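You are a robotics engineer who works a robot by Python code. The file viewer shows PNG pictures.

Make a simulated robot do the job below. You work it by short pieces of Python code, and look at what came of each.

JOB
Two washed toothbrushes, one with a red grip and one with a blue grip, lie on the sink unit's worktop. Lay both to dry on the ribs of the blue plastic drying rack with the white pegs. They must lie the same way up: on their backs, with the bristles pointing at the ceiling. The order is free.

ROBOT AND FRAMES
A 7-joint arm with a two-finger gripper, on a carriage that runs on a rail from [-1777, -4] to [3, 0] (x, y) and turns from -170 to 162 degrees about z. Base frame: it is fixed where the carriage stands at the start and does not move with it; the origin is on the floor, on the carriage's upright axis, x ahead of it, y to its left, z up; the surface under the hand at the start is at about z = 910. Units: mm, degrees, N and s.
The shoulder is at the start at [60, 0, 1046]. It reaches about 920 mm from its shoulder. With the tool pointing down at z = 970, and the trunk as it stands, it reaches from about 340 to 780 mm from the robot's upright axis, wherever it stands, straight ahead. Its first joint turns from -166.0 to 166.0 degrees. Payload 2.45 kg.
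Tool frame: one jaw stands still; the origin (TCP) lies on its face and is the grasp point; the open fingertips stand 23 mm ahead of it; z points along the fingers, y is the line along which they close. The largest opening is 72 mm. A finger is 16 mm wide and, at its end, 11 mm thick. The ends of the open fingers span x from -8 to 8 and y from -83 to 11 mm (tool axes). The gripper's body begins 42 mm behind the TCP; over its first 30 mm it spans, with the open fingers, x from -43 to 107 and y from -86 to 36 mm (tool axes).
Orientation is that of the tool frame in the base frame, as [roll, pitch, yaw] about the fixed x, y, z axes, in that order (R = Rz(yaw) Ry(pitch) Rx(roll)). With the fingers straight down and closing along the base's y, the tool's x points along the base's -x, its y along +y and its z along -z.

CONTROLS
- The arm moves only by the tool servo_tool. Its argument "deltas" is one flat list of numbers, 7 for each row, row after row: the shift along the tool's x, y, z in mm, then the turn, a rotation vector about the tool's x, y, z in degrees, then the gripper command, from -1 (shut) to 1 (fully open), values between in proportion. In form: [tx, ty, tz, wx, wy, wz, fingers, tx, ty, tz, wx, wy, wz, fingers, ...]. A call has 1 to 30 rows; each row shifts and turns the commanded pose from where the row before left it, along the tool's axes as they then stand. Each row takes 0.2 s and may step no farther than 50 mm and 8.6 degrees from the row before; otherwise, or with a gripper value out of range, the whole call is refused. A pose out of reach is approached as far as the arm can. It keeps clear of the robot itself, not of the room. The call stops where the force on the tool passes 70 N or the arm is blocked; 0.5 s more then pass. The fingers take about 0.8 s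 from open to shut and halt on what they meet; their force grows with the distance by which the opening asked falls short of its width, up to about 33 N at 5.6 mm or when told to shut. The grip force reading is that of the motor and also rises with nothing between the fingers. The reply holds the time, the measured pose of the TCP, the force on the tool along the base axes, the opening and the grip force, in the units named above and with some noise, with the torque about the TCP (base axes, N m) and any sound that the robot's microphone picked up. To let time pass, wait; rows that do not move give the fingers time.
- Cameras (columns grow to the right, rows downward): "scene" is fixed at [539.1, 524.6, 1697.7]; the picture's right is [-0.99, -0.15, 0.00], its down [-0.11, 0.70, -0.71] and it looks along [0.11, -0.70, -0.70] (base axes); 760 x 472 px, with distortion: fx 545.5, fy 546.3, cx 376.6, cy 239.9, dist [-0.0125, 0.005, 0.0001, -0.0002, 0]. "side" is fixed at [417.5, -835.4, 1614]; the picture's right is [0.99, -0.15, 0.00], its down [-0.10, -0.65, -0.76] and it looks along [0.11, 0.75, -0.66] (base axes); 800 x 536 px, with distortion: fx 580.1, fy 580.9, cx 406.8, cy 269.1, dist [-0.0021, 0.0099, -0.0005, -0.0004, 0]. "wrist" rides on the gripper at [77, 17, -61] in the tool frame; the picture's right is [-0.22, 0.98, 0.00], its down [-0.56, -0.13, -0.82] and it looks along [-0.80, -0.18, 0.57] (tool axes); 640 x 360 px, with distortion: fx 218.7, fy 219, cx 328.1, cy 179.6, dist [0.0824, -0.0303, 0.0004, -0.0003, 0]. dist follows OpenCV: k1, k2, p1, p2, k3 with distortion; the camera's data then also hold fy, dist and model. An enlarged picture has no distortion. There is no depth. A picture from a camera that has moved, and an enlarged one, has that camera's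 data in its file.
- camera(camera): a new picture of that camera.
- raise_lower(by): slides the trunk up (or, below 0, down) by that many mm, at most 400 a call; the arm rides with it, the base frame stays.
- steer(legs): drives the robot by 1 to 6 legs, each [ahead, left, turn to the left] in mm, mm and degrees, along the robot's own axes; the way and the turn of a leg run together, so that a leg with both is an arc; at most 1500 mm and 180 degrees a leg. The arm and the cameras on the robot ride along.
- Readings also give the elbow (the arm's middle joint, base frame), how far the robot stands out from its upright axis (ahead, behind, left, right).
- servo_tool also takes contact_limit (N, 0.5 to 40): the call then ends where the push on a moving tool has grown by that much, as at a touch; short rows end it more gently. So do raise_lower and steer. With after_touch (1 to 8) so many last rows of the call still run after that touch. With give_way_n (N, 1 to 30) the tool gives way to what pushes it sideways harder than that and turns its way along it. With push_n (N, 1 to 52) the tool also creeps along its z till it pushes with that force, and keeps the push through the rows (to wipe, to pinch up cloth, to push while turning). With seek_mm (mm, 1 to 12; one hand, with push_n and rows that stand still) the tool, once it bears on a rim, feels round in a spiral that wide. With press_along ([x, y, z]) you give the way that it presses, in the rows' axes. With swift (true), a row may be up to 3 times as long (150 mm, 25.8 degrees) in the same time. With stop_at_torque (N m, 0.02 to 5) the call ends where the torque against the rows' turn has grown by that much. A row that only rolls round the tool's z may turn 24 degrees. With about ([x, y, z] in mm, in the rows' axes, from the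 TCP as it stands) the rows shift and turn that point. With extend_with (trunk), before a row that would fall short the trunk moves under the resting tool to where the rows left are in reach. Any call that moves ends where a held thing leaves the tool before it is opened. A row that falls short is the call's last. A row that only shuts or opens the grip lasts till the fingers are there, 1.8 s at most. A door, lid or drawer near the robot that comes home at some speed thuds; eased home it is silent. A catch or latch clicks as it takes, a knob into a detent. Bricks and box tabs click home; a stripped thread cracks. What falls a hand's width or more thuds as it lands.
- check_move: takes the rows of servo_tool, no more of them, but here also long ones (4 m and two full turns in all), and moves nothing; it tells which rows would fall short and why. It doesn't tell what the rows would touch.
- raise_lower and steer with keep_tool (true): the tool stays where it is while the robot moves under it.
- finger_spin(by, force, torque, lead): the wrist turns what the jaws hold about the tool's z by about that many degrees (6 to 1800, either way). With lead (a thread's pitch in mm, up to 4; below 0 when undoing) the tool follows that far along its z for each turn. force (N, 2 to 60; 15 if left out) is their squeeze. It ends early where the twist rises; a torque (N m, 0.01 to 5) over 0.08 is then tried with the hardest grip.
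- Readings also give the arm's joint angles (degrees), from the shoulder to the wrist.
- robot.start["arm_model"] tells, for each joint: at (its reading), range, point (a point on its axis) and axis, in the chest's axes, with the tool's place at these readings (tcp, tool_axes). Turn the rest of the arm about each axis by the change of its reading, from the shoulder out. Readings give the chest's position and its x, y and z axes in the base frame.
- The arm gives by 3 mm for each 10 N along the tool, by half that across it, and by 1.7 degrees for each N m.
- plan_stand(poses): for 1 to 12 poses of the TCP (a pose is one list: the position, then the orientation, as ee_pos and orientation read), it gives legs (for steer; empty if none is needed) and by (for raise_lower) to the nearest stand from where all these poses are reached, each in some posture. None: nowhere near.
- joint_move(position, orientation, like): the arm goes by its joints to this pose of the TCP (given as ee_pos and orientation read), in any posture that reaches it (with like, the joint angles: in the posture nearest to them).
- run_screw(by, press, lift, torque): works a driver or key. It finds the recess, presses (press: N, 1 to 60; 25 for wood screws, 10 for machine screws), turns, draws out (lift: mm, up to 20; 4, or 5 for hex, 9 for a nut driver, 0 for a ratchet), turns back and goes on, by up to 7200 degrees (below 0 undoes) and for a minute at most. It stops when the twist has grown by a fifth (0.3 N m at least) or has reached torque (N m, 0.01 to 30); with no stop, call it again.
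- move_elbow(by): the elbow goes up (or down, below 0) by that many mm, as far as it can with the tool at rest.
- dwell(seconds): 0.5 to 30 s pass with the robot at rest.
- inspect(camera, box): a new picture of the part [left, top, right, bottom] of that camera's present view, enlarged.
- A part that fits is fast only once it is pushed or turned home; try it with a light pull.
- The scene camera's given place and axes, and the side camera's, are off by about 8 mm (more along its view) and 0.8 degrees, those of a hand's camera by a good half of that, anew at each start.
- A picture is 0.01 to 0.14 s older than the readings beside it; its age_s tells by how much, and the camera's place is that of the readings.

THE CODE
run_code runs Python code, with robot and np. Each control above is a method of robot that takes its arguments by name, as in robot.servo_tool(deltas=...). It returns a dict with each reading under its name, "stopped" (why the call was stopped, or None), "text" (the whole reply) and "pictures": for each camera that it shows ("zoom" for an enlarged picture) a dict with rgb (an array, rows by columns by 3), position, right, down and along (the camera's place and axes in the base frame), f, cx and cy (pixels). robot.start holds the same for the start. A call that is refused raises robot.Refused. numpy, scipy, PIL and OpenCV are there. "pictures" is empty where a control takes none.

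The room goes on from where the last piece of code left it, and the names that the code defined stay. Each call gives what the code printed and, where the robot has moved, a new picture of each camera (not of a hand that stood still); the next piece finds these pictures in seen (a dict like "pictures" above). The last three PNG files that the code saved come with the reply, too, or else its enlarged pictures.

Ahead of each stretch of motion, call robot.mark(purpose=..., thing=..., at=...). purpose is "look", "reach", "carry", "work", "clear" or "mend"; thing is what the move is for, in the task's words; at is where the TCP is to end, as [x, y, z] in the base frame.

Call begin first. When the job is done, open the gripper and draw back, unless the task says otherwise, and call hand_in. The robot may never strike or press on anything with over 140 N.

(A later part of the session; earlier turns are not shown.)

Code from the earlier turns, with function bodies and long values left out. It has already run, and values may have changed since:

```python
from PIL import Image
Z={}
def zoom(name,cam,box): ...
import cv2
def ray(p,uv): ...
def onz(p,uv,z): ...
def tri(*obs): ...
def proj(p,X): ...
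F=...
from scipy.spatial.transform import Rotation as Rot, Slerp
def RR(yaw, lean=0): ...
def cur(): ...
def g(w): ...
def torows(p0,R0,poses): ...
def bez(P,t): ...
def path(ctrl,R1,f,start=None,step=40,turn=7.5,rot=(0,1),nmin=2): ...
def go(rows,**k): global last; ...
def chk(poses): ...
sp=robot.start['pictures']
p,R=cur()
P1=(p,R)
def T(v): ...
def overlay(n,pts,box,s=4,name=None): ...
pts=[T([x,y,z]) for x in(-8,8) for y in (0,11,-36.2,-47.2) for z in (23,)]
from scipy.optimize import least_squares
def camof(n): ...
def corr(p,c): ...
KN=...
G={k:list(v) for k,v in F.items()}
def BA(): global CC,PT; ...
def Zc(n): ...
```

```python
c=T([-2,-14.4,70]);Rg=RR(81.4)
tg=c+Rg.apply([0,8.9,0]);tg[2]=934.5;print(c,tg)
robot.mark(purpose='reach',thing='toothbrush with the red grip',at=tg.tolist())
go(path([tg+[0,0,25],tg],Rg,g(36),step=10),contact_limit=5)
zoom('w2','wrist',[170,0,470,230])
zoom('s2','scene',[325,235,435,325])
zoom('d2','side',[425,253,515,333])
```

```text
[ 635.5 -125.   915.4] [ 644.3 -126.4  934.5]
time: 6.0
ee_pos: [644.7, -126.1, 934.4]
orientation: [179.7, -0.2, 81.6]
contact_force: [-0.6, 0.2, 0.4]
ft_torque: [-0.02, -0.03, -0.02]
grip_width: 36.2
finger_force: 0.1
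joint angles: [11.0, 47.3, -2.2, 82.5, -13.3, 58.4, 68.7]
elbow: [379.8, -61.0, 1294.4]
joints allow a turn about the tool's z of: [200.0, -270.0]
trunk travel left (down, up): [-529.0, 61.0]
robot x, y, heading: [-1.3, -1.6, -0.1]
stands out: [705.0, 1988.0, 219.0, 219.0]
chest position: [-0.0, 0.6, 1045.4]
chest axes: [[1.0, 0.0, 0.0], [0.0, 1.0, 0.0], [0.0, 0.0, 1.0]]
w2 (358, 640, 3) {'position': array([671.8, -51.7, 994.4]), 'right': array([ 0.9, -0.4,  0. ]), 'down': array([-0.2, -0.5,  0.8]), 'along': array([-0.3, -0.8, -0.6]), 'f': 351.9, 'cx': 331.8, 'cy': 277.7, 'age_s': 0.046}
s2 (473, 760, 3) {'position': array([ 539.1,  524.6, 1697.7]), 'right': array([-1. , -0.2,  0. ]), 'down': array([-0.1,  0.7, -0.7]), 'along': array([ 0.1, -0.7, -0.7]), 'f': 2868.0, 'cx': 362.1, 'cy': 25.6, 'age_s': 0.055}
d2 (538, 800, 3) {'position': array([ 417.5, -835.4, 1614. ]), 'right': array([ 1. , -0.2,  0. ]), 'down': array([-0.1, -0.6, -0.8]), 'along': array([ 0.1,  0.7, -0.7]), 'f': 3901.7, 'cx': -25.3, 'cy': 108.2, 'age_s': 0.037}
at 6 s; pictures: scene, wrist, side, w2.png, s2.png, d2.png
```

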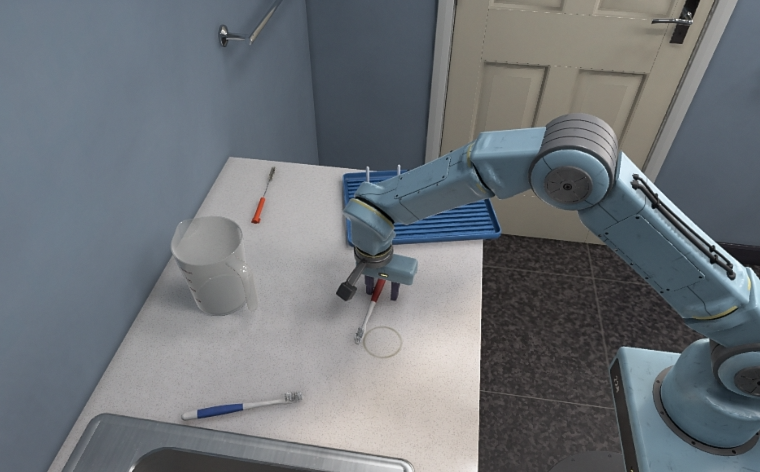

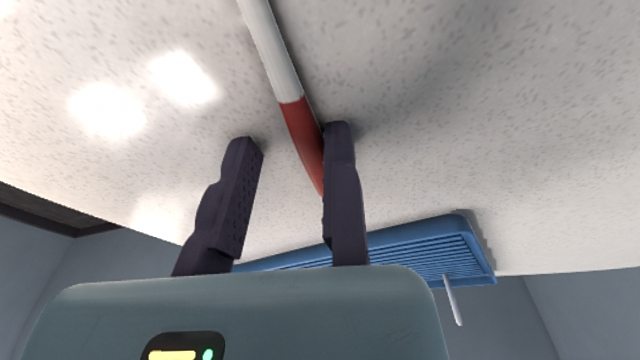

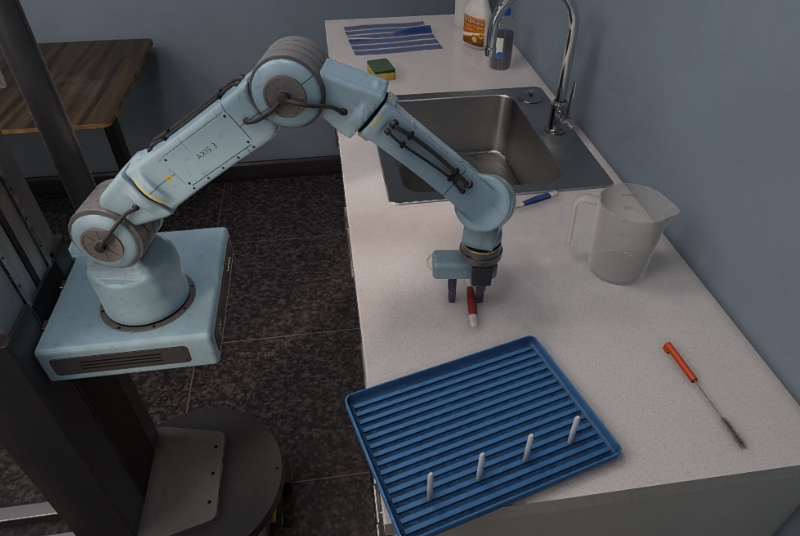

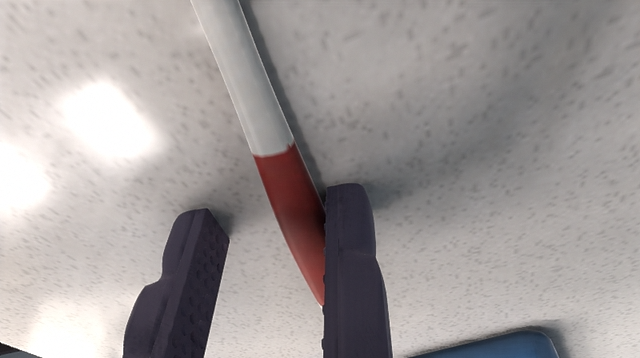

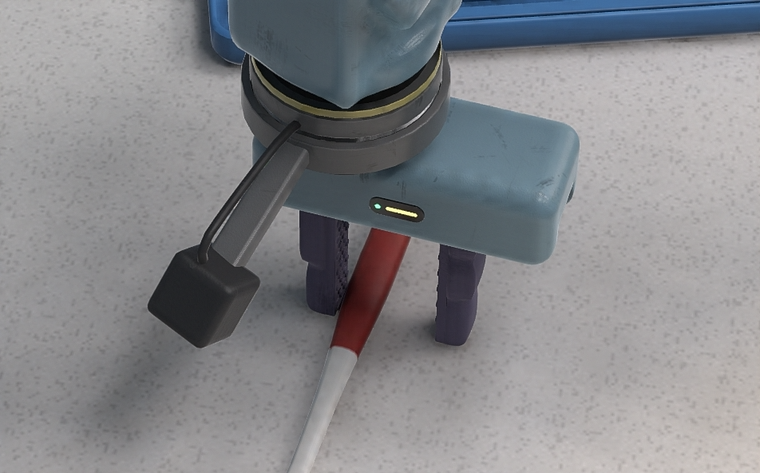

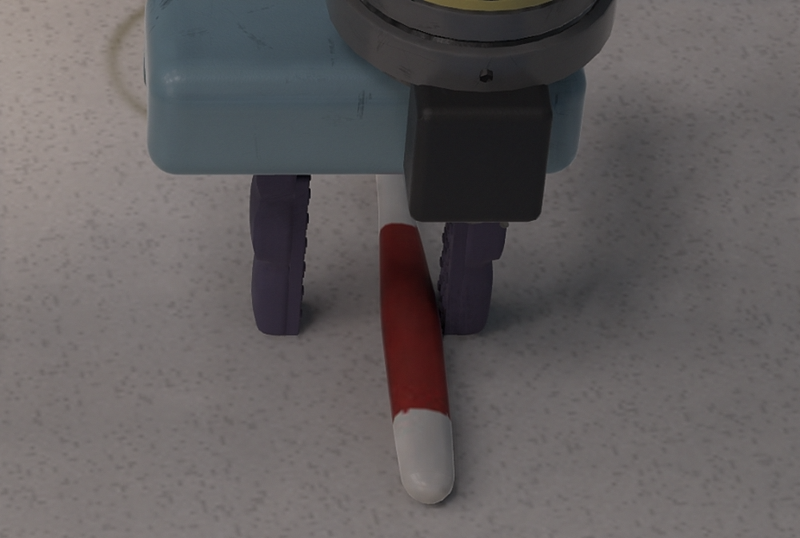

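```python
def grip(ws): 
    rows=[]
    for w in ws: rows+=[0,0,0,0,0,0,g(w)]
    return rows
go(grip([26,18,10.5,10.5,10.5]))
zoom('w3','wrist',[170,0,470,230])
zoom('s3','scene',[325,275,415,355])
zoom('d3','side',[425,253,515,333])
```

```text
time: 7.8
ee_pos: [644.7, -126.1, 934.4]
orientation: [179.7, -0.2, 81.6]
contact_force: [0.3, 0.6, -0.1]
mean force: [-0.02, 0.03, 0.15]
ft_torque: [0.03, 0.03, -0.03]
grip_width: 13.6
finger_force: 20.2
joint angles: [11.0, 47.3, -2.1, 82.5, -13.3, 58.4, 68.7]
elbow: [379.8, -61.0, 1294.4]
joints allow a turn about the tool's z of: [200.0, -270.0]
trunk travel left (down, up): [-529.0, 61.0]
robot x, y, heading: [-1.3, -1.6, -0.1]
stands out: [705.0, 1988.0, 219.0, 219.0]
chest position: [-0.0, 0.6, 1045.4]
chest axes: [[1.0, 0.0, 0.0], [0.0, 1.0, 0.0], [0.0, 0.0, 1.0]]
w3 (358, 640, 3) {'position': array([671.7, -51.7, 994.4]), 'right': array([ 0.9, -0.4,  0. ]), 'down': array([-0.2, -0.5,  0.8]), 'along': array([-0.3, -0.8, -0.6]), 'f': 351.9, 'cx': 331.8, 'cy': 277.7, 'age_s': 0.051}
s3 (473, 760, 3) {'position': array([ 539.1,  524.6, 1697.7]), 'right': array([-1. , -0.2,  0. ]), 'down': array([-0.1,  0.7, -0.7]), 'along': array([ 0.1, -0.7, -0.7]), 'f': 3225.1, 'cx': 418.9, 'cy': -207.5, 'age_s': 0.028}
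d3 (538, 800, 3) {'position': array([ 417.5, -835.4, 1614. ]), 'right': array([ 1. , -0.2,  0. ]), 'down': array([-0.1, -0.6, -0.8]), 'along': array([ 0.1,  0.7, -0.7]), 'f': 3901.7, 'cx': -25.3, 'cy': 108.2, 'age_s': 0.043}
at 8 s; pictures: scene, wrist, side, w3.png, s3.png, d3.png
```

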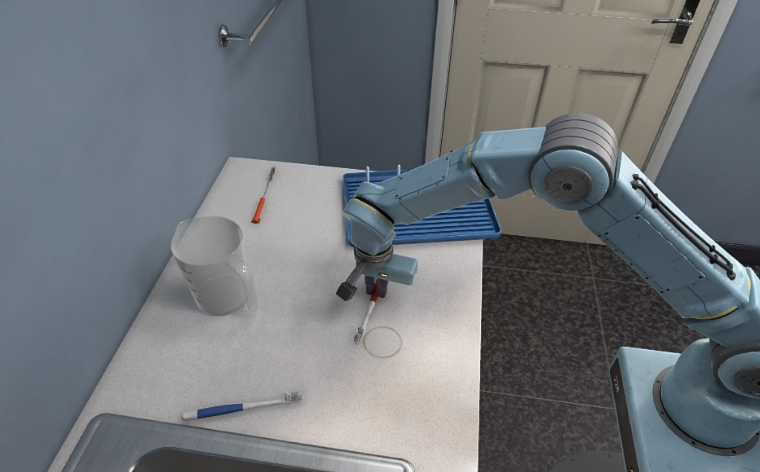

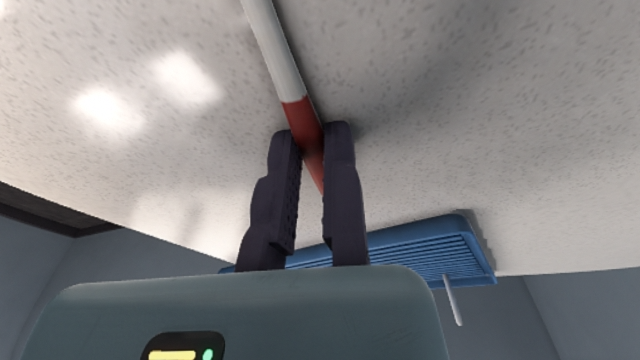

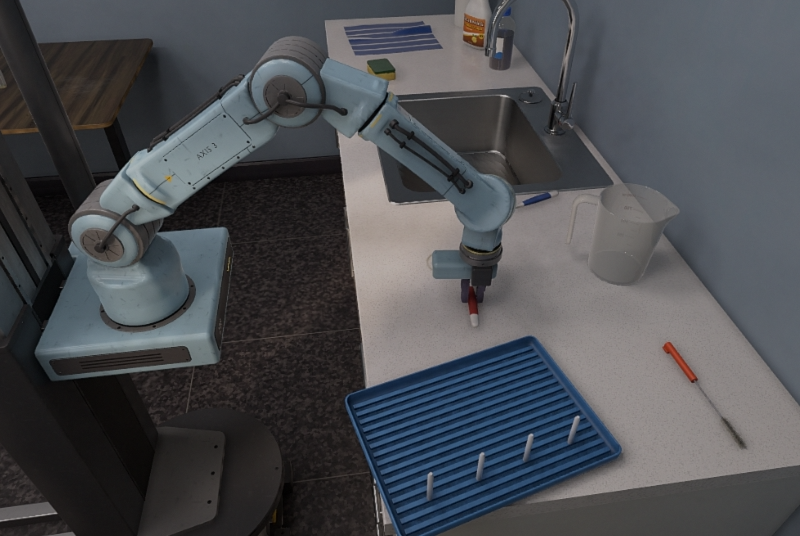

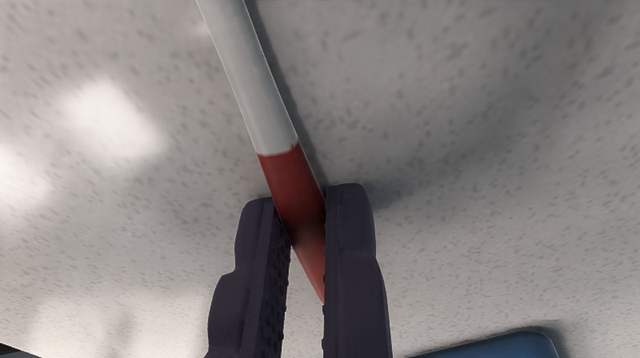

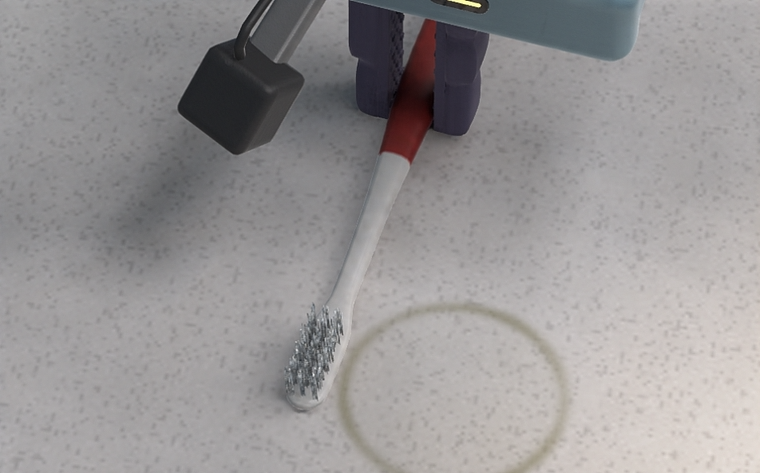

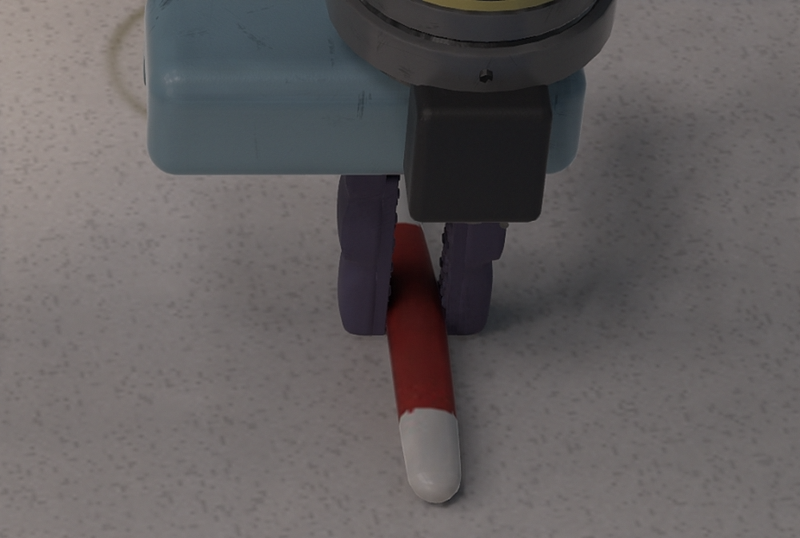

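```python
Pg,Rg_meas=cur()
Rp=Rot.from_euler('z',135-81.6,degrees=True)*Rg_meas
h=np.array([np.cos(np.radians(135)),np.sin(np.radians(135)),0])
cr=(PT['peg1']+PT['peg2'])/2+60*h
tp=cr+Rp.apply([0,7,0]);tp[2]=941;print(tp)
robot.mark(purpose='carry',thing='toothbrush with the red grip',at=tp.tolist())
go(path([Pg+[0,0,110],tp+[0,0,115],tp+[0,0,22]],Rp,g(10.5),step=36,rot=(0.1,0.8)))
zoom('w4','wrist',[120,0,520,270])
zoom('s4','scene',[350,160,480,250])
zoom('d4','side',[410,340,590,480])
```

```text
[ 632.3 -384.8  941. ]
time: 10.8
ee_pos: [632.9, -384.7, 963.7]
orientation: [180.0, 0.1, 134.9]
contact_force: [0.5, 0.1, 0.2]
ft_torque: [-0.01, 0.01, 0.04]
grip_width: 13.6
finger_force: 19.8
joint angles: [36.3, 60.4, 6.5, 48.8, -30.3, 84.3, -10.5]
elbow: [365.3, -217.2, 1214.9]
joints allow a turn about the tool's z of: [250.0, -170.0]
trunk travel left (down, up): [-529.0, 61.0]
robot x, y, heading: [-1.3, -1.6, -0.1]
stands out: [697.0, 1988.0, 218.0, 456.0]
chest position: [-0.0, 0.5, 1045.4]
chest axes: [[1.0, 0.0, 0.0], [0.0, 1.0, 0.0001], [0.0, -0.0001, 1.0]]
w4 (358, 640, 3) {'position': array([ 589.7, -318.4, 1023.5]), 'right': array([0.8, 0.5, 0. ]), 'down': array([ 0.3, -0.5,  0.8]), 'along': array([ 0.4, -0.7, -0.6]), 'f': 299.5, 'cx': 329.8, 'cy': 236.3, 'age_s': 0.05}
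s4 (473, 760, 3) {'position': array([ 539.1,  524.6, 1697.7]), 'right': array([-1. , -0.2,  0. ]), 'down': array([-0.1,  0.7, -0.7]), 'along': array([ 0.1, -0.7, -0.7]), 'f': 2865.5, 'cx': 177.8, 'cy': 419.3, 'age_s': 0.026}
d4 (538, 800, 3) {'position': array([ 417.5, -835.4, 1614. ]), 'right': array([ 1. , -0.2,  0. ]), 'down': array([-0.1, -0.6, -0.8]), 'along': array([ 0.1,  0.7, -0.7]), 'f': 2228.9, 'cx': 41.4, 'cy': -272.3, 'age_s': 0.042}
at 11 s; pictures: scene, wrist, side, w4.png, s4.png, d4.png
```

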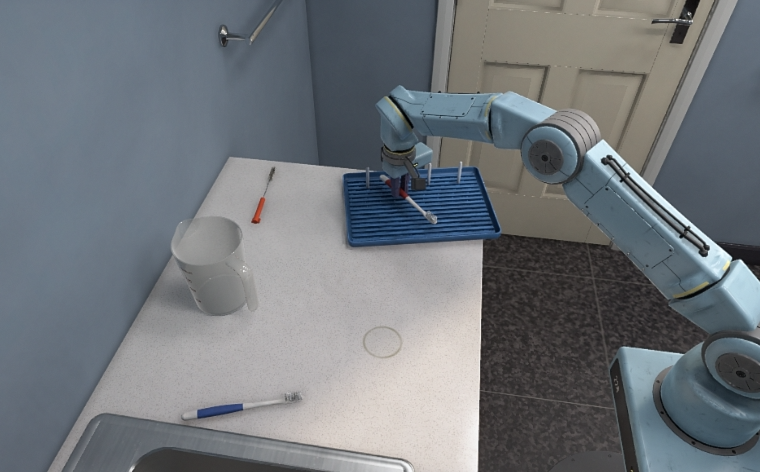

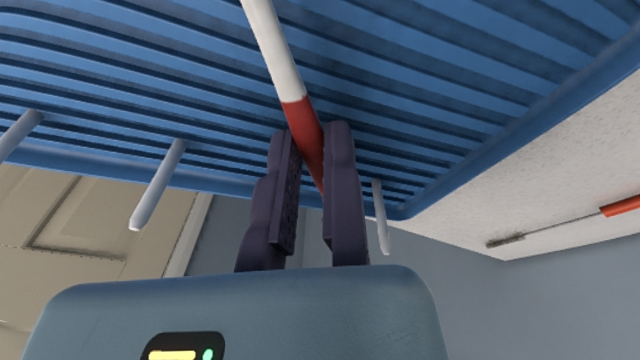

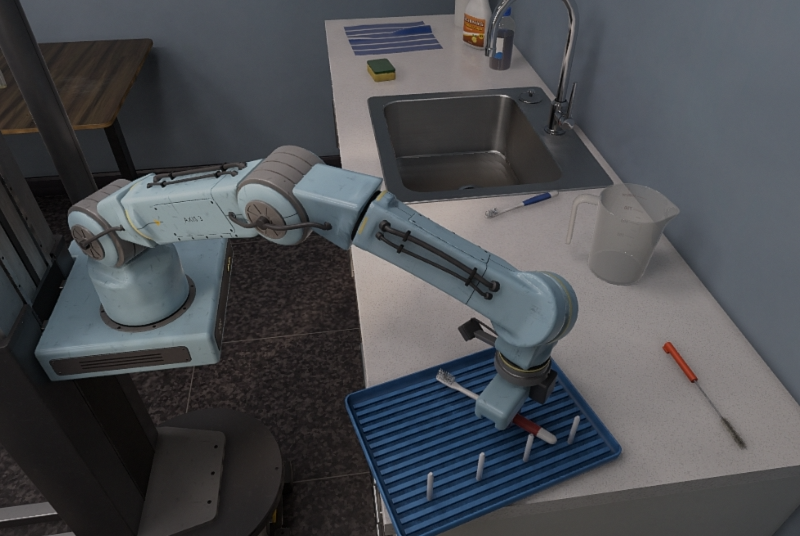

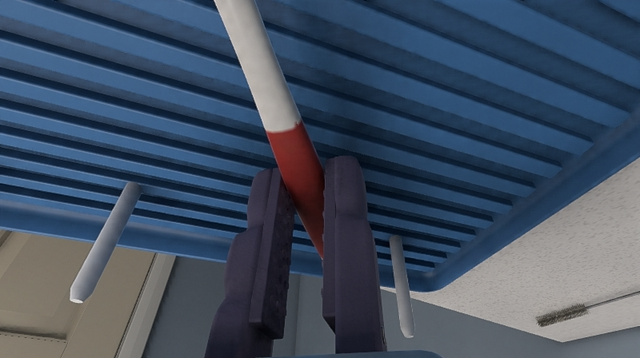

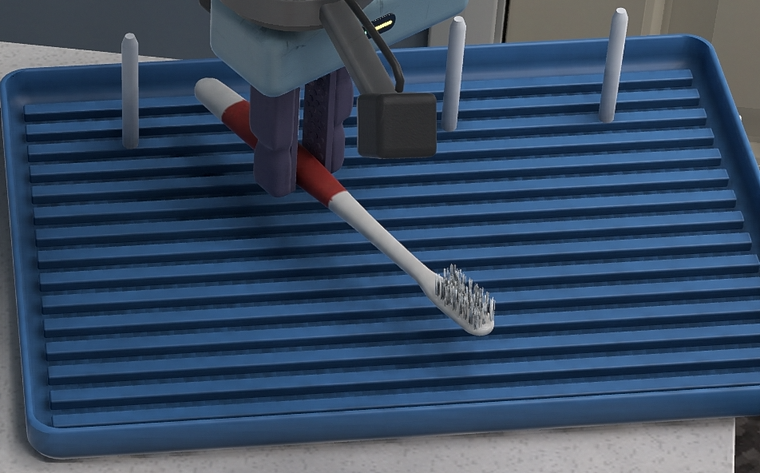

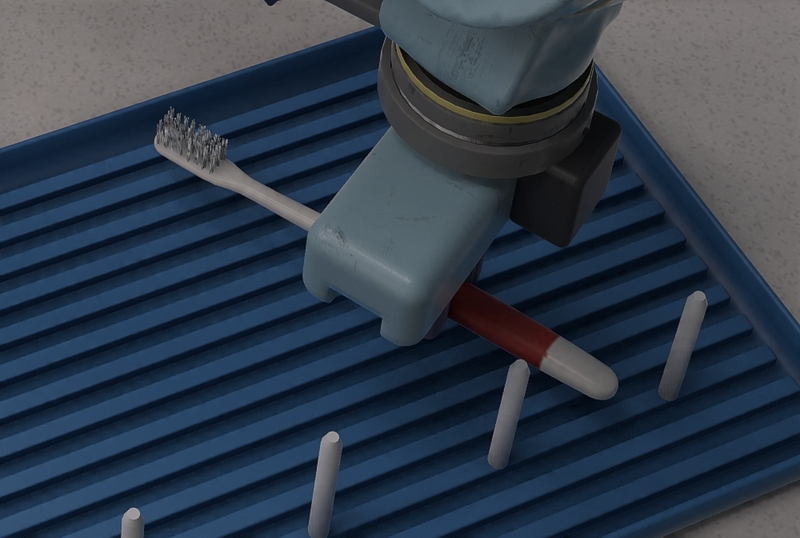

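```python
print('tail',tri((Zc('s4'),(199,85)),(Zc('d4'),(615,388))),'tip',tri((Zc('s4'),(489,329)),(Zc('d4'),(155,141))))
p,R=cur()
poses=[(np.array([p[0],p[1],z]),R,g(10.5)) for z in (959,954.5,950,946.5,944.5,943,942,941,940.2,939.4,938.6,937.8)]
go(torows(p,R,poses),contact_limit=2.0)
zoom('w5','wrist',[120,0,520,270])
zoom('s5','scene',[350,160,480,250])
zoom('d5','side',[410,340,590,480])
```

```text
tail (array([ 675.7, -435.2,  943.6]), array([0.3, 0.3])) tip (array([ 541.1, -305.2,  939.4]), array([0.4, 0.4]))
time: 13.5
ee_pos: [631.8, -384.0, 942.2]
orientation: [180.0, 0.1, 134.9]
contact_force: [-0.5, 0.2, -0.7]
ft_torque: [0.03, 0.01, -0.04]
grip_width: 13.6
finger_force: 19.4
joint angles: [37.3, 61.5, 8.9, 50.4, -31.6, 81.2, -8.0]
elbow: [360.4, -222.4, 1203.8]
joints allow a turn about the tool's z of: [250.0, -170.0]
trunk travel left (down, up): [-528.0, 62.0]
robot x, y, heading: [-1.3, -1.6, -0.1]
stands out: [697.0, 1988.0, 219.0, 455.0]
chest position: [-1.1, 0.5, 1045.6]
chest axes: [[1.0, 0.0, 0.0], [0.0, 1.0, 0.0], [0.0, 0.0, 1.0]]
stopped in row 11: the force on the tool changed by as much as was asked; the commanded pose now lies on the row's line, as far along as the tool got
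w5 (358, 640, 3) {'position': array([ 588.6, -317.5, 1001.1]), 'right': array([0.8, 0.5, 0. ]), 'down': array([ 0.3, -0.5,  0.8]), 'along': array([ 0.4, -0.7, -0.6]), 'f': 299.5, 'cx': 329.8, 'cy': 236.3, 'age_s': 0.022}
s5 (473, 760, 3) {'position': array([ 539.1,  524.6, 1697.7]), 'right': array([-1. , -0.2,  0. ]), 'down': array([-0.1,  0.7, -0.7]), 'along': array([ 0.1, -0.7, -0.7]), 'f': 2865.5, 'cx': 177.8, 'cy': 419.3, 'age_s': 0.031}
d5 (538, 800, 3) {'position': array([ 417.5, -835.4, 1614. ]), 'right': array([ 1. , -0.2,  0. ]), 'down': array([-0.1, -0.6, -0.8]), 'along': array([ 0.1,  0.7, -0.7]), 'f': 2228.9, 'cx': 41.4, 'cy': -272.3, 'age_s': 0.046}
at 14 s; pictures: scene, wrist, side, w5.png, s5.png, d5.png
```

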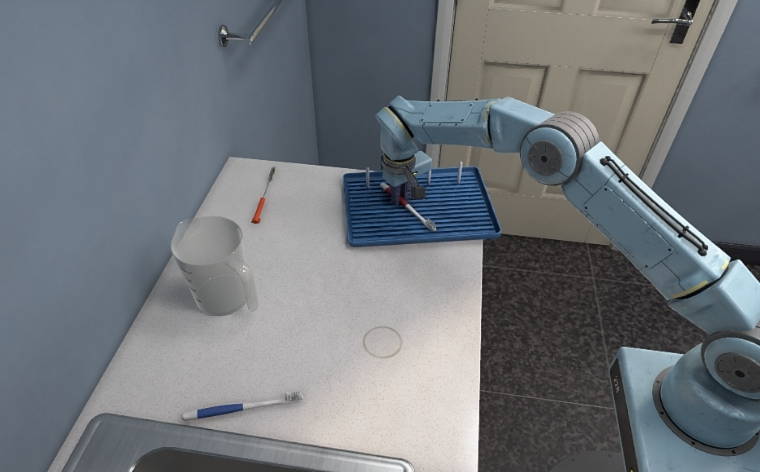

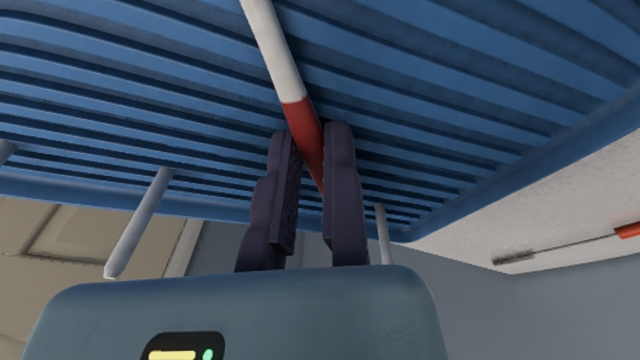

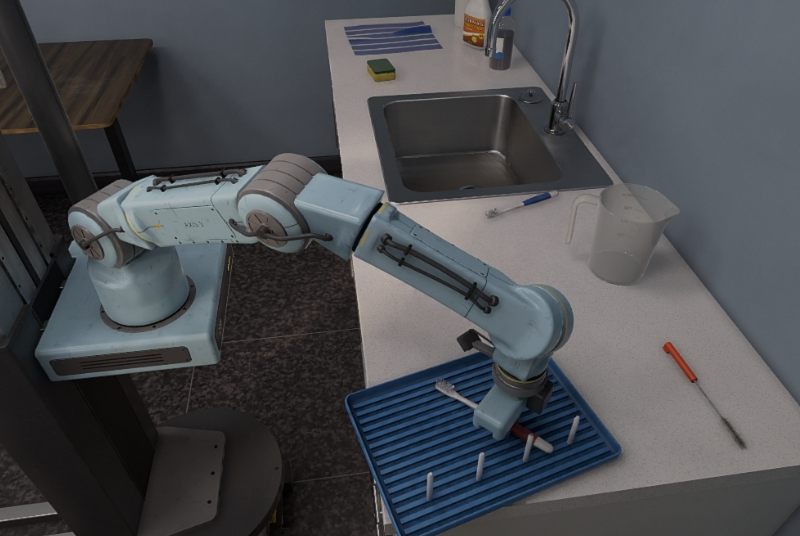

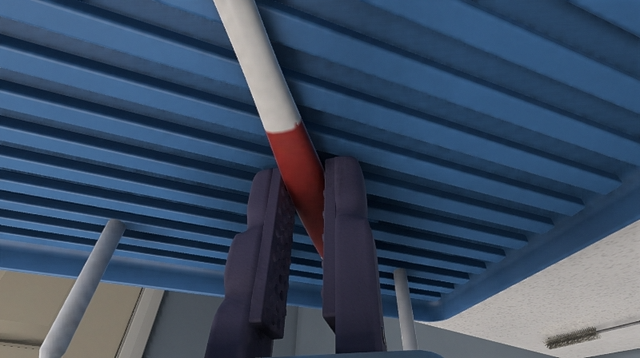

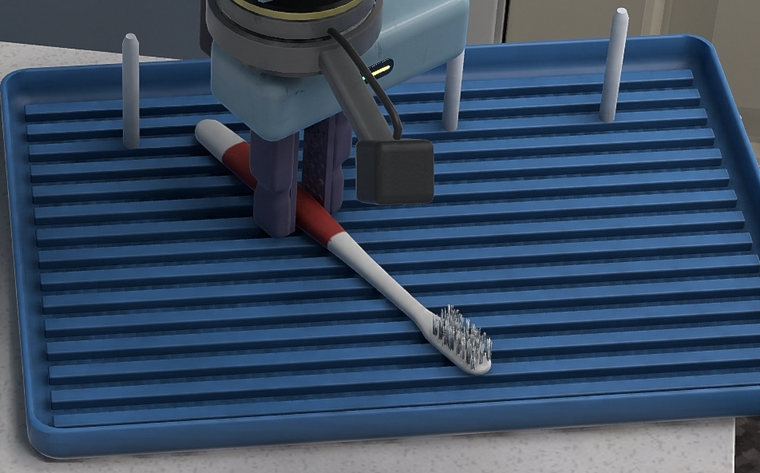

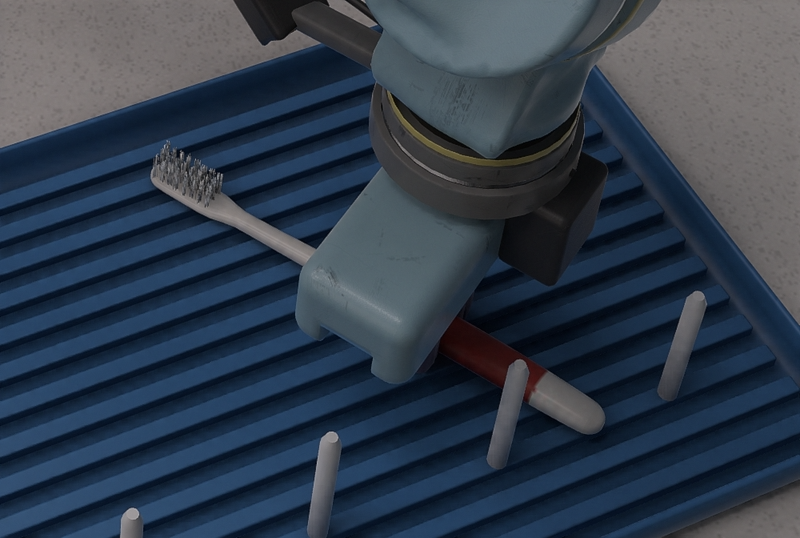

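```python
p,R=cur()
robot.mark(purpose='clear',thing='toothbrush with the red grip',at=(p+R.apply([0,3,-55])).tolist())
go([0,0,0,0,0,0,g(17), 0,0.5,0,0,0,0,g(22), 0,1.2,0,0,0,0,g(28), 0,1.3,-1,0,0,0,g(36), 0,0,-9,0,0,0,g(36), 0,0,-20,0,0,0,g(36), 0,0,-25,0,0,0,g(36)])
zoom('s6','scene',[350,160,480,250])
zoom('d6','side',[410,340,590,480])
print('sink rim',onz(Zc('s_blue'),(0,337),912),onz(Zc('s_blue'),(760,452),912))
Rb=RR(199,20)
cb=PT['blue_g0']+(PT['blue_g1']-PT['blue_g0'])*0.66;cb[2]=915.7
tb=cb-Rb.apply([2,-9.5,20.3]);hb=tb-Rb.apply([0,0,52]);print(cb,tb,hb,(tb+Rb.apply([8,0,23])))
p,R=cur()
ctrl=[p+[-5,60,70],(610,100,1090),hb]
for t in np.linspace(0,1,11): print(bez([p]+ctrl,t))
rows=path(ctrl,Rb,g(36),step=48,rot=(0.08,0.92));print(len(rows)//7,robot.check_move(deltas=rows+[0,0,52,0,0,0,0])['text'])
```

```text
time: 15.6
ee_pos: [634.9, -381.9, 995.6]
orientation: [180.0, 0.1, 134.9]
contact_force: [-0.5, 0.7, -0.3]
ft_torque: [0.02, 0.0, 0.04]
grip_width: 35.6
finger_force: 0.0
joint angles: [36.4, 59.1, 7.7, 45.7, -33.5, 90.0, -12.2]
elbow: [359.6, -211.8, 1219.9]
joints allow a turn about the tool's z of: [250.0, -170.0]
trunk travel left (down, up): [-528.0, 62.0]
robot x, y, heading: [-1.3, -1.6, -0.1]
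stands out: [699.0, 1988.0, 218.0, 454.0]
chest position: [-1.0, 0.4, 1045.6]
chest axes: [[1.0, 0.0, -0.0001], [0.0, 1.0, 0.0001], [0.0001, -0.0001, 1.0]]
s6 (473, 760, 3) {'position': array([ 539.1,  524.6, 1697.7]), 'right': array([-1. , -0.2,  0. ]), 'down': array([-0.1,  0.7, -0.7]), 'along': array([ 0.1, -0.7, -0.7]), 'f': 2865.5, 'cx': 177.8, 'cy': 419.3, 'age_s': 0.037}
d6 (538, 800, 3) {'position': array([ 417.5, -835.4, 1614. ]), 'right': array([ 1. , -0.2,  0. ]), 'down': array([-0.1, -0.6, -0.8]), 'along': array([ 0.1,  0.7, -0.7]), 'f': 2228.9, 'cx': 41.4, 'cy': -272.3, 'age_s': 0.053}
sink rim [904.9 180.6 912. ] [683.8 180.7 912. ]
[831.9 145.9 915.7] [824.  153.3 935.5] [807.2 147.5 984.3] [824.3 153.4 911.1]
[ 634.9 -381.9  995.6]
[ 633.2 -353.8 1015.1]
[ 632.  -308.4 1031.5]
[ 632.6 -250.1 1044. ]
[ 636.6 -183.3 1052.3]
[ 645.2 -112.5 1055.8]
[ 659.9  -42.1 1054.1]
[ 682.1   23.5 1046.6]
[ 713.1   79.9 1032.8]
[ 754.3  122.7 1012.2]
[807.2 147.5 984.3]
15 every row is in reach
at 16 s; pictures: scene, wrist, side, s6.png, d6.png
```

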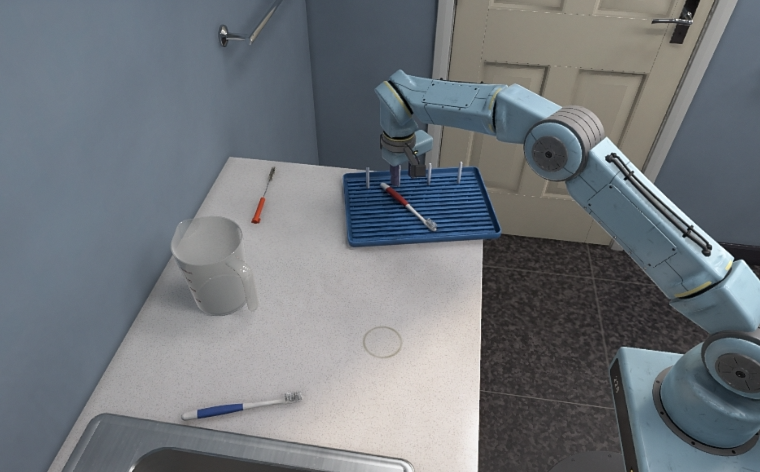

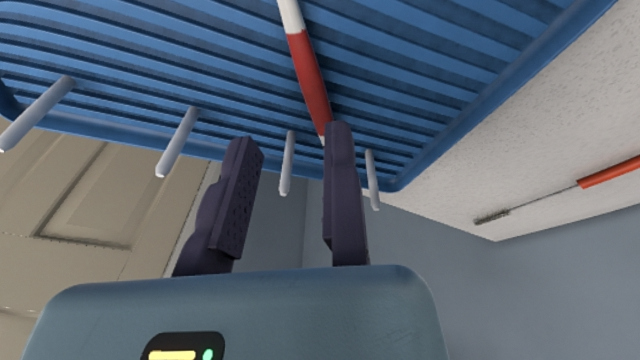

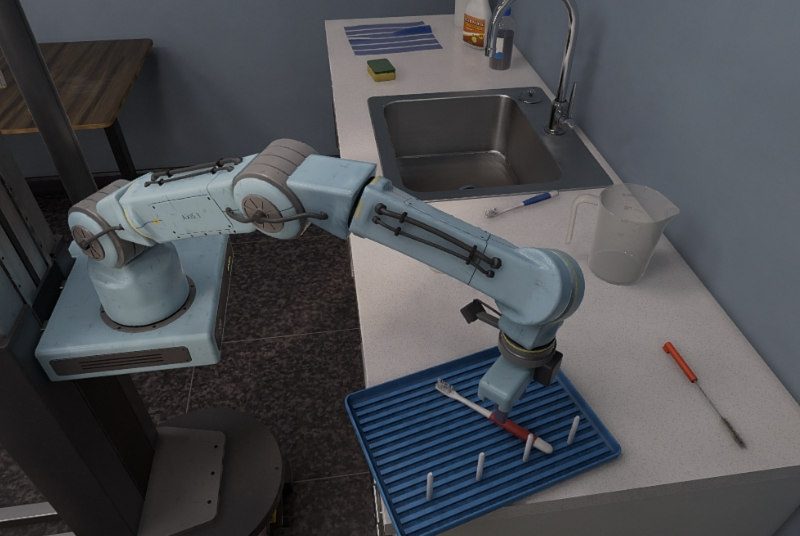

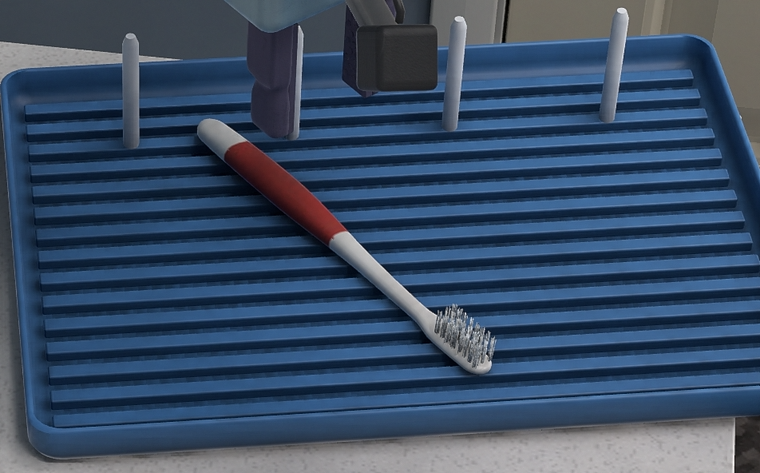

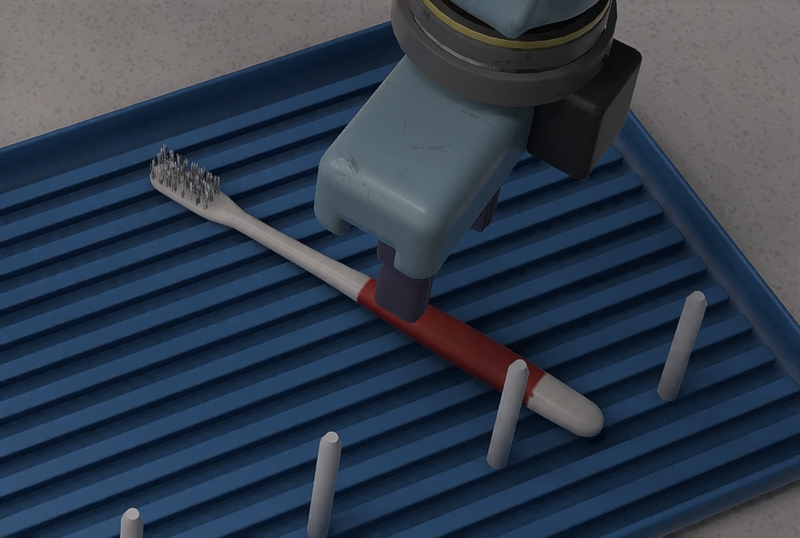

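```python
def headcheck(H,tag):
    ns=[]
    for cam,k in (('scene','s'),('side','d')):
        u=proj(corr(sp[cam],CC[camof(k)]),H)
        n=k+tag;zoom(n,cam,[int(u[0]-20),int(u[1]-14),int(u[0]+20),int(u[1]+14)])
        q=Zc(n);c=proj(q,H);v=proj(q,np.array(H)+[0,0,10])-c
        print(cam,c,'vertical dir',np.degrees(np.arctan2(v[0],-v[1])))
headcheck([551,-314,927],'7')
```

```text
s7 (473, 760, 3) {'position': array([ 539.1,  524.6, 1697.7]), 'right': array([-1. , -0.2,  0. ]), 'down': array([-0.1,  0.7, -0.7]), 'along': array([ 0.1, -0.7, -0.7]), 'f': 8542.2, 'cx': -472.7, 'cy': 500.6, 'age_s': 0.037}
scene [380.1 248.1] vertical dir 5.698123450929762
d7 (538, 800, 3) {'position': array([ 417.5, -835.4, 1614. ]), 'right': array([ 1. , -0.2,  0. ]), 'down': array([-0.1, -0.6, -0.8]), 'along': array([ 0.1,  0.7, -0.7]), 'f': 9085.4, 'cx': -183.1, 'cy': -1560.4, 'age_s': 0.053}
side [401.5 270. ] vertical dir 4.133975556853403
at 16 s; pictures: s7.png, d7.png
```

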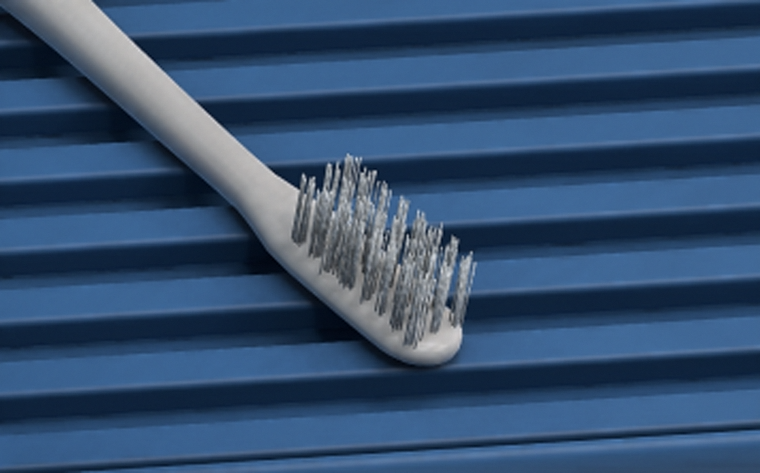

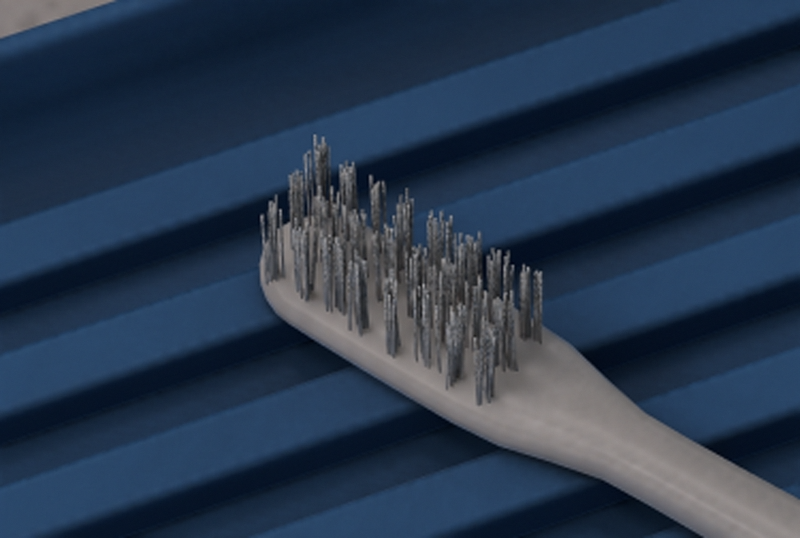

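```python
robot.mark(purpose='reach',thing='toothbrush with the blue grip',at=tb.tolist())
go(rows)
zoom('w8','wrist',[170,0,470,170])
zoom('s8','scene',[165,335,315,445])
zoom('d8','side',[470,150,580,230])
```

```text
time: 19.1
ee_pos: [806.2, 147.3, 987.3]
orientation: [179.8, 20.1, -160.8]
contact_force: [0.2, 0.7, 0.5]
ft_torque: [0.04, -0.01, 0.0]
grip_width: 35.6
finger_force: 0.1
joint angles: [-3.2, 63.0, 22.3, 43.1, -38.0, 66.3, -18.7]
elbow: [436.2, 33.9, 1199.7]
joints allow a turn about the tool's z of: [220.0, -160.0]
trunk travel left (down, up): [-528.0, 62.0]
robot x, y, heading: [-1.3, -1.6, -0.1]
stands out: [838.0, 1988.0, 218.0, 218.0]
chest position: [-1.2, 0.3, 1045.8]
chest axes: [[1.0, 0.0, 0.0001], [0.0, 1.0, 0.0002], [-0.0001, -0.0002, 1.0]]
w8 (358, 640, 3) {'position': array([ 711. ,  133.1, 1019.4]), 'right': array([-0.1,  1. ,  0.1]), 'down': array([ 0.3, -0. ,  1. ]), 'along': array([ 1. ,  0.1, -0.3]), 'f': 479.8, 'cx': 336.1, 'cy': 378.7, 'age_s': 0.025}
s8 (473, 760, 3) {'position': array([ 539.1,  524.6, 1697.7]), 'right': array([-1. , -0.2,  0. ]), 'down': array([-0.1,  0.7, -0.7]), 'along': array([ 0.1, -0.7, -0.7]), 'f': 2336.0, 'cx': 966.3, 'cy': -407.0, 'age_s': 0.034}
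d8 (538, 800, 3) {'position': array([ 417.5, -835.4, 1614. ]), 'right': array([ 1. , -0.2,  0. ]), 'down': array([-0.1, -0.6, -0.8]), 'along': array([ 0.1,  0.7, -0.7]), 'f': 3905.7, 'cx': -396.0, 'cy': 800.5, 'age_s': 0.049}
at 19 s; pictures: scene, wrist, side, w8.png, s8.png, d8.png
```

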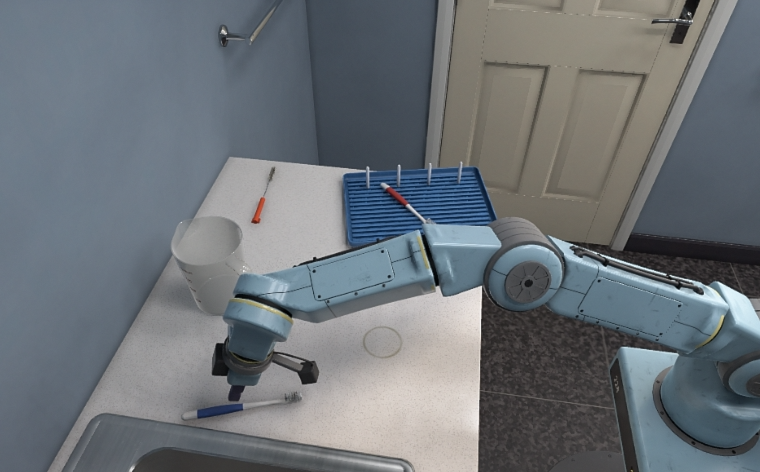

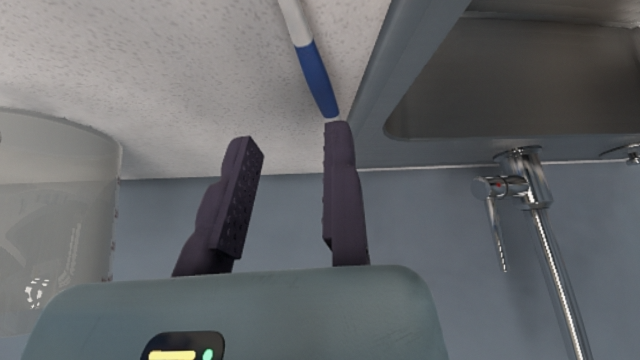

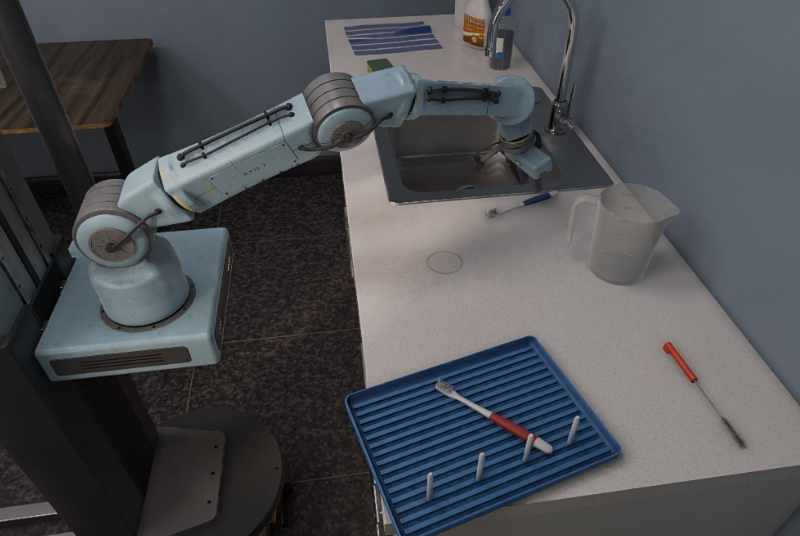

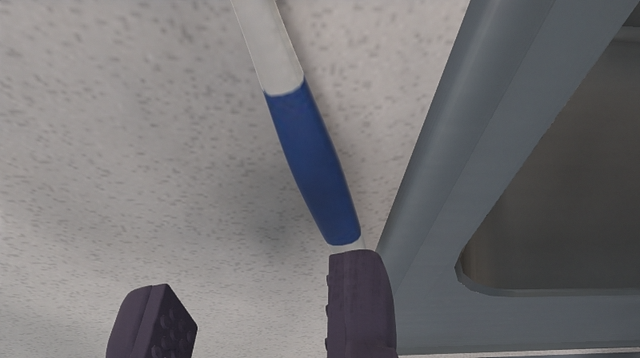

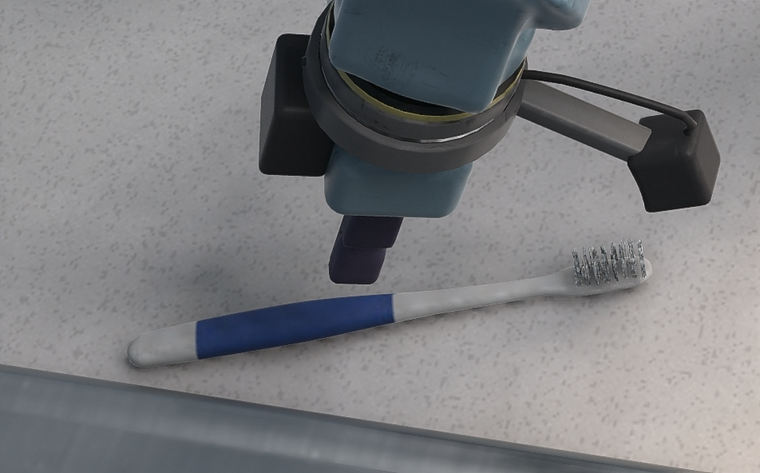

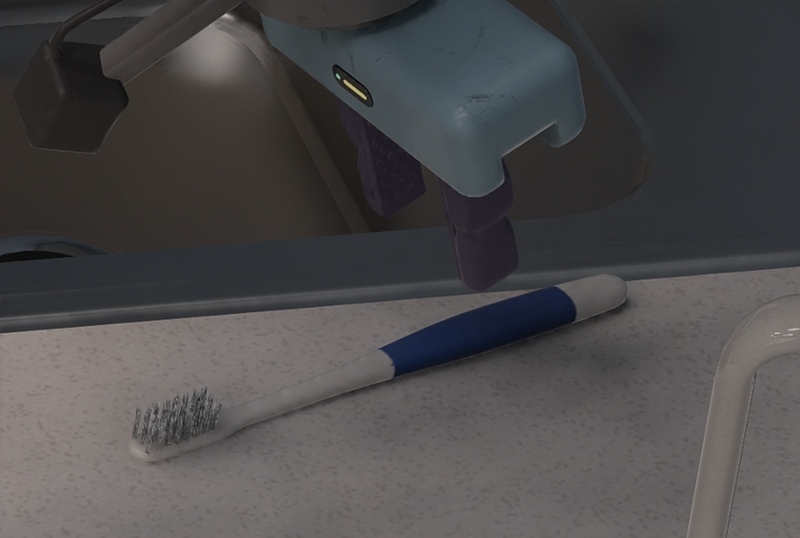

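```python
p,R=cur()
r=robot.camera(camera='wrist');print(r['text'][:300])
for k,uv in (('blue_g1',(285,95)),('blue_g0',(344,244))):
    print(k,tri(*[(Zc(a),b) for a,b in G[k]+[('w8',uv)]]))
Rh=RR(199)
for z in (914,915.7):
  print(z,[Rh.inv().apply(onz(Zc('w8'),uv,z)-cb) for uv in [(263,91),(304,79),(293,172),(340,168),(230,1),(274,1),(326,241),(360,232)]])
pts=[T([x,y,23]) for x in(-8,8) for y in (.7,11,-36.3,-46.6)]
overlay('s8',pts,(270,200,440,340),5);overlay('d8',pts,(330,140,560,330),4)
```

```text
taken
blue_g1 (array([810.1, 139.6, 917.5]), array([1.6, 0.6, 1.1, 2.6]))
blue_g0 (array([875.7, 162.3, 919.3]), array([1.1, 1.1, 1.6, 3. ]))
914 [array([19.6, -3. ,  1.7]), array([20.1,  7.8,  1.7]), array([-11.3,  -4.7,   1.7]), array([-13.9,   9.8,   1.7]), array([42.2, -1.8,  1.7]), array([39.8,  6.9,  1.7]), array([-53.7,  -4.1,   1.7]), array([-51.7,   9.9,   1.7])]
915.7 [array([21.2, -2.5, -0. ]), array([21.7,  8.1,  0. ]), array([-9.2, -4.1, -0. ]), array([-11.7,  10.1,   0. ]), array([43.3, -1.3, -0. ]), array([41. ,  7.3,  0. ]), array([-50.9,  -3.6,  -0. ]), array([-49. ,  10.2,   0. ])]
at 19 s; pictures: o_s8.png, o_d8.png
```

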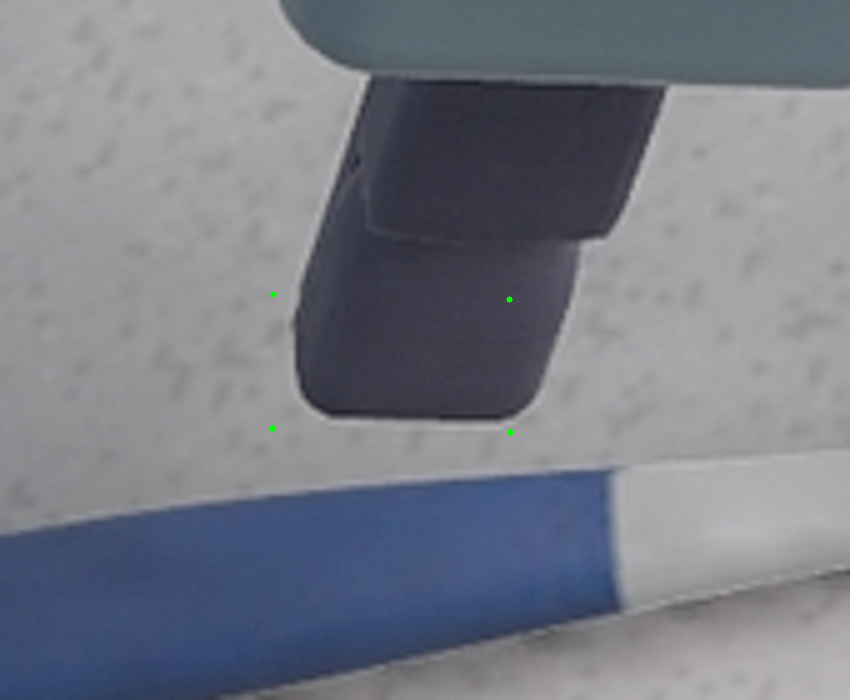

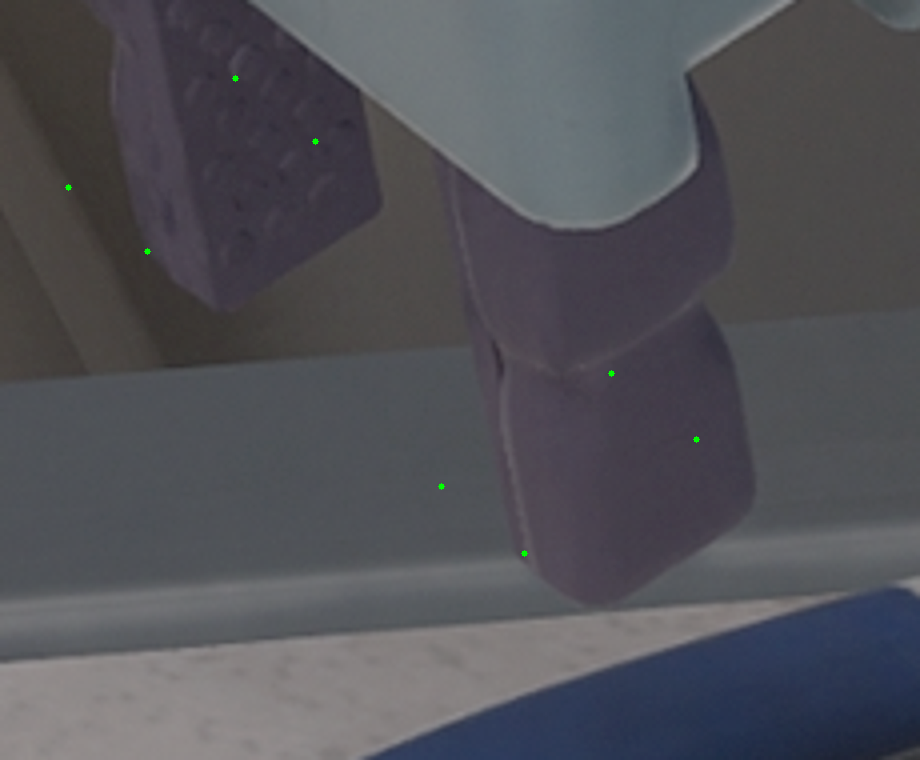

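```python
ob=[('d8',[8,.7,23],(386,218)),('d8',[-8,.7,23],(425.5,191.5)),('s8',[0,10,21.8],(353.5,283.3))]
s=least_squares(lambda d:np.concatenate([proj(Zc(n),T(v)+d)-uv for n,v,uv in ob]),np.zeros(3));print('fixed-cam minus FK',s.x,s.fun)
print(R.inv().apply(Z['w8']['position']-p),P1[1].inv().apply(Z['w1']['position']-P1[0]))
```

```text
fixed-cam minus FK [-1.8 -1.4  0.5] [-1.7  0.6  1.1 -0.4 -0.6 -0.3]
[ 77.8  18.1 -62.6] [ 77.8  16.7 -60.8]
at 19 s; pictures: none, as the robot has not moved
```

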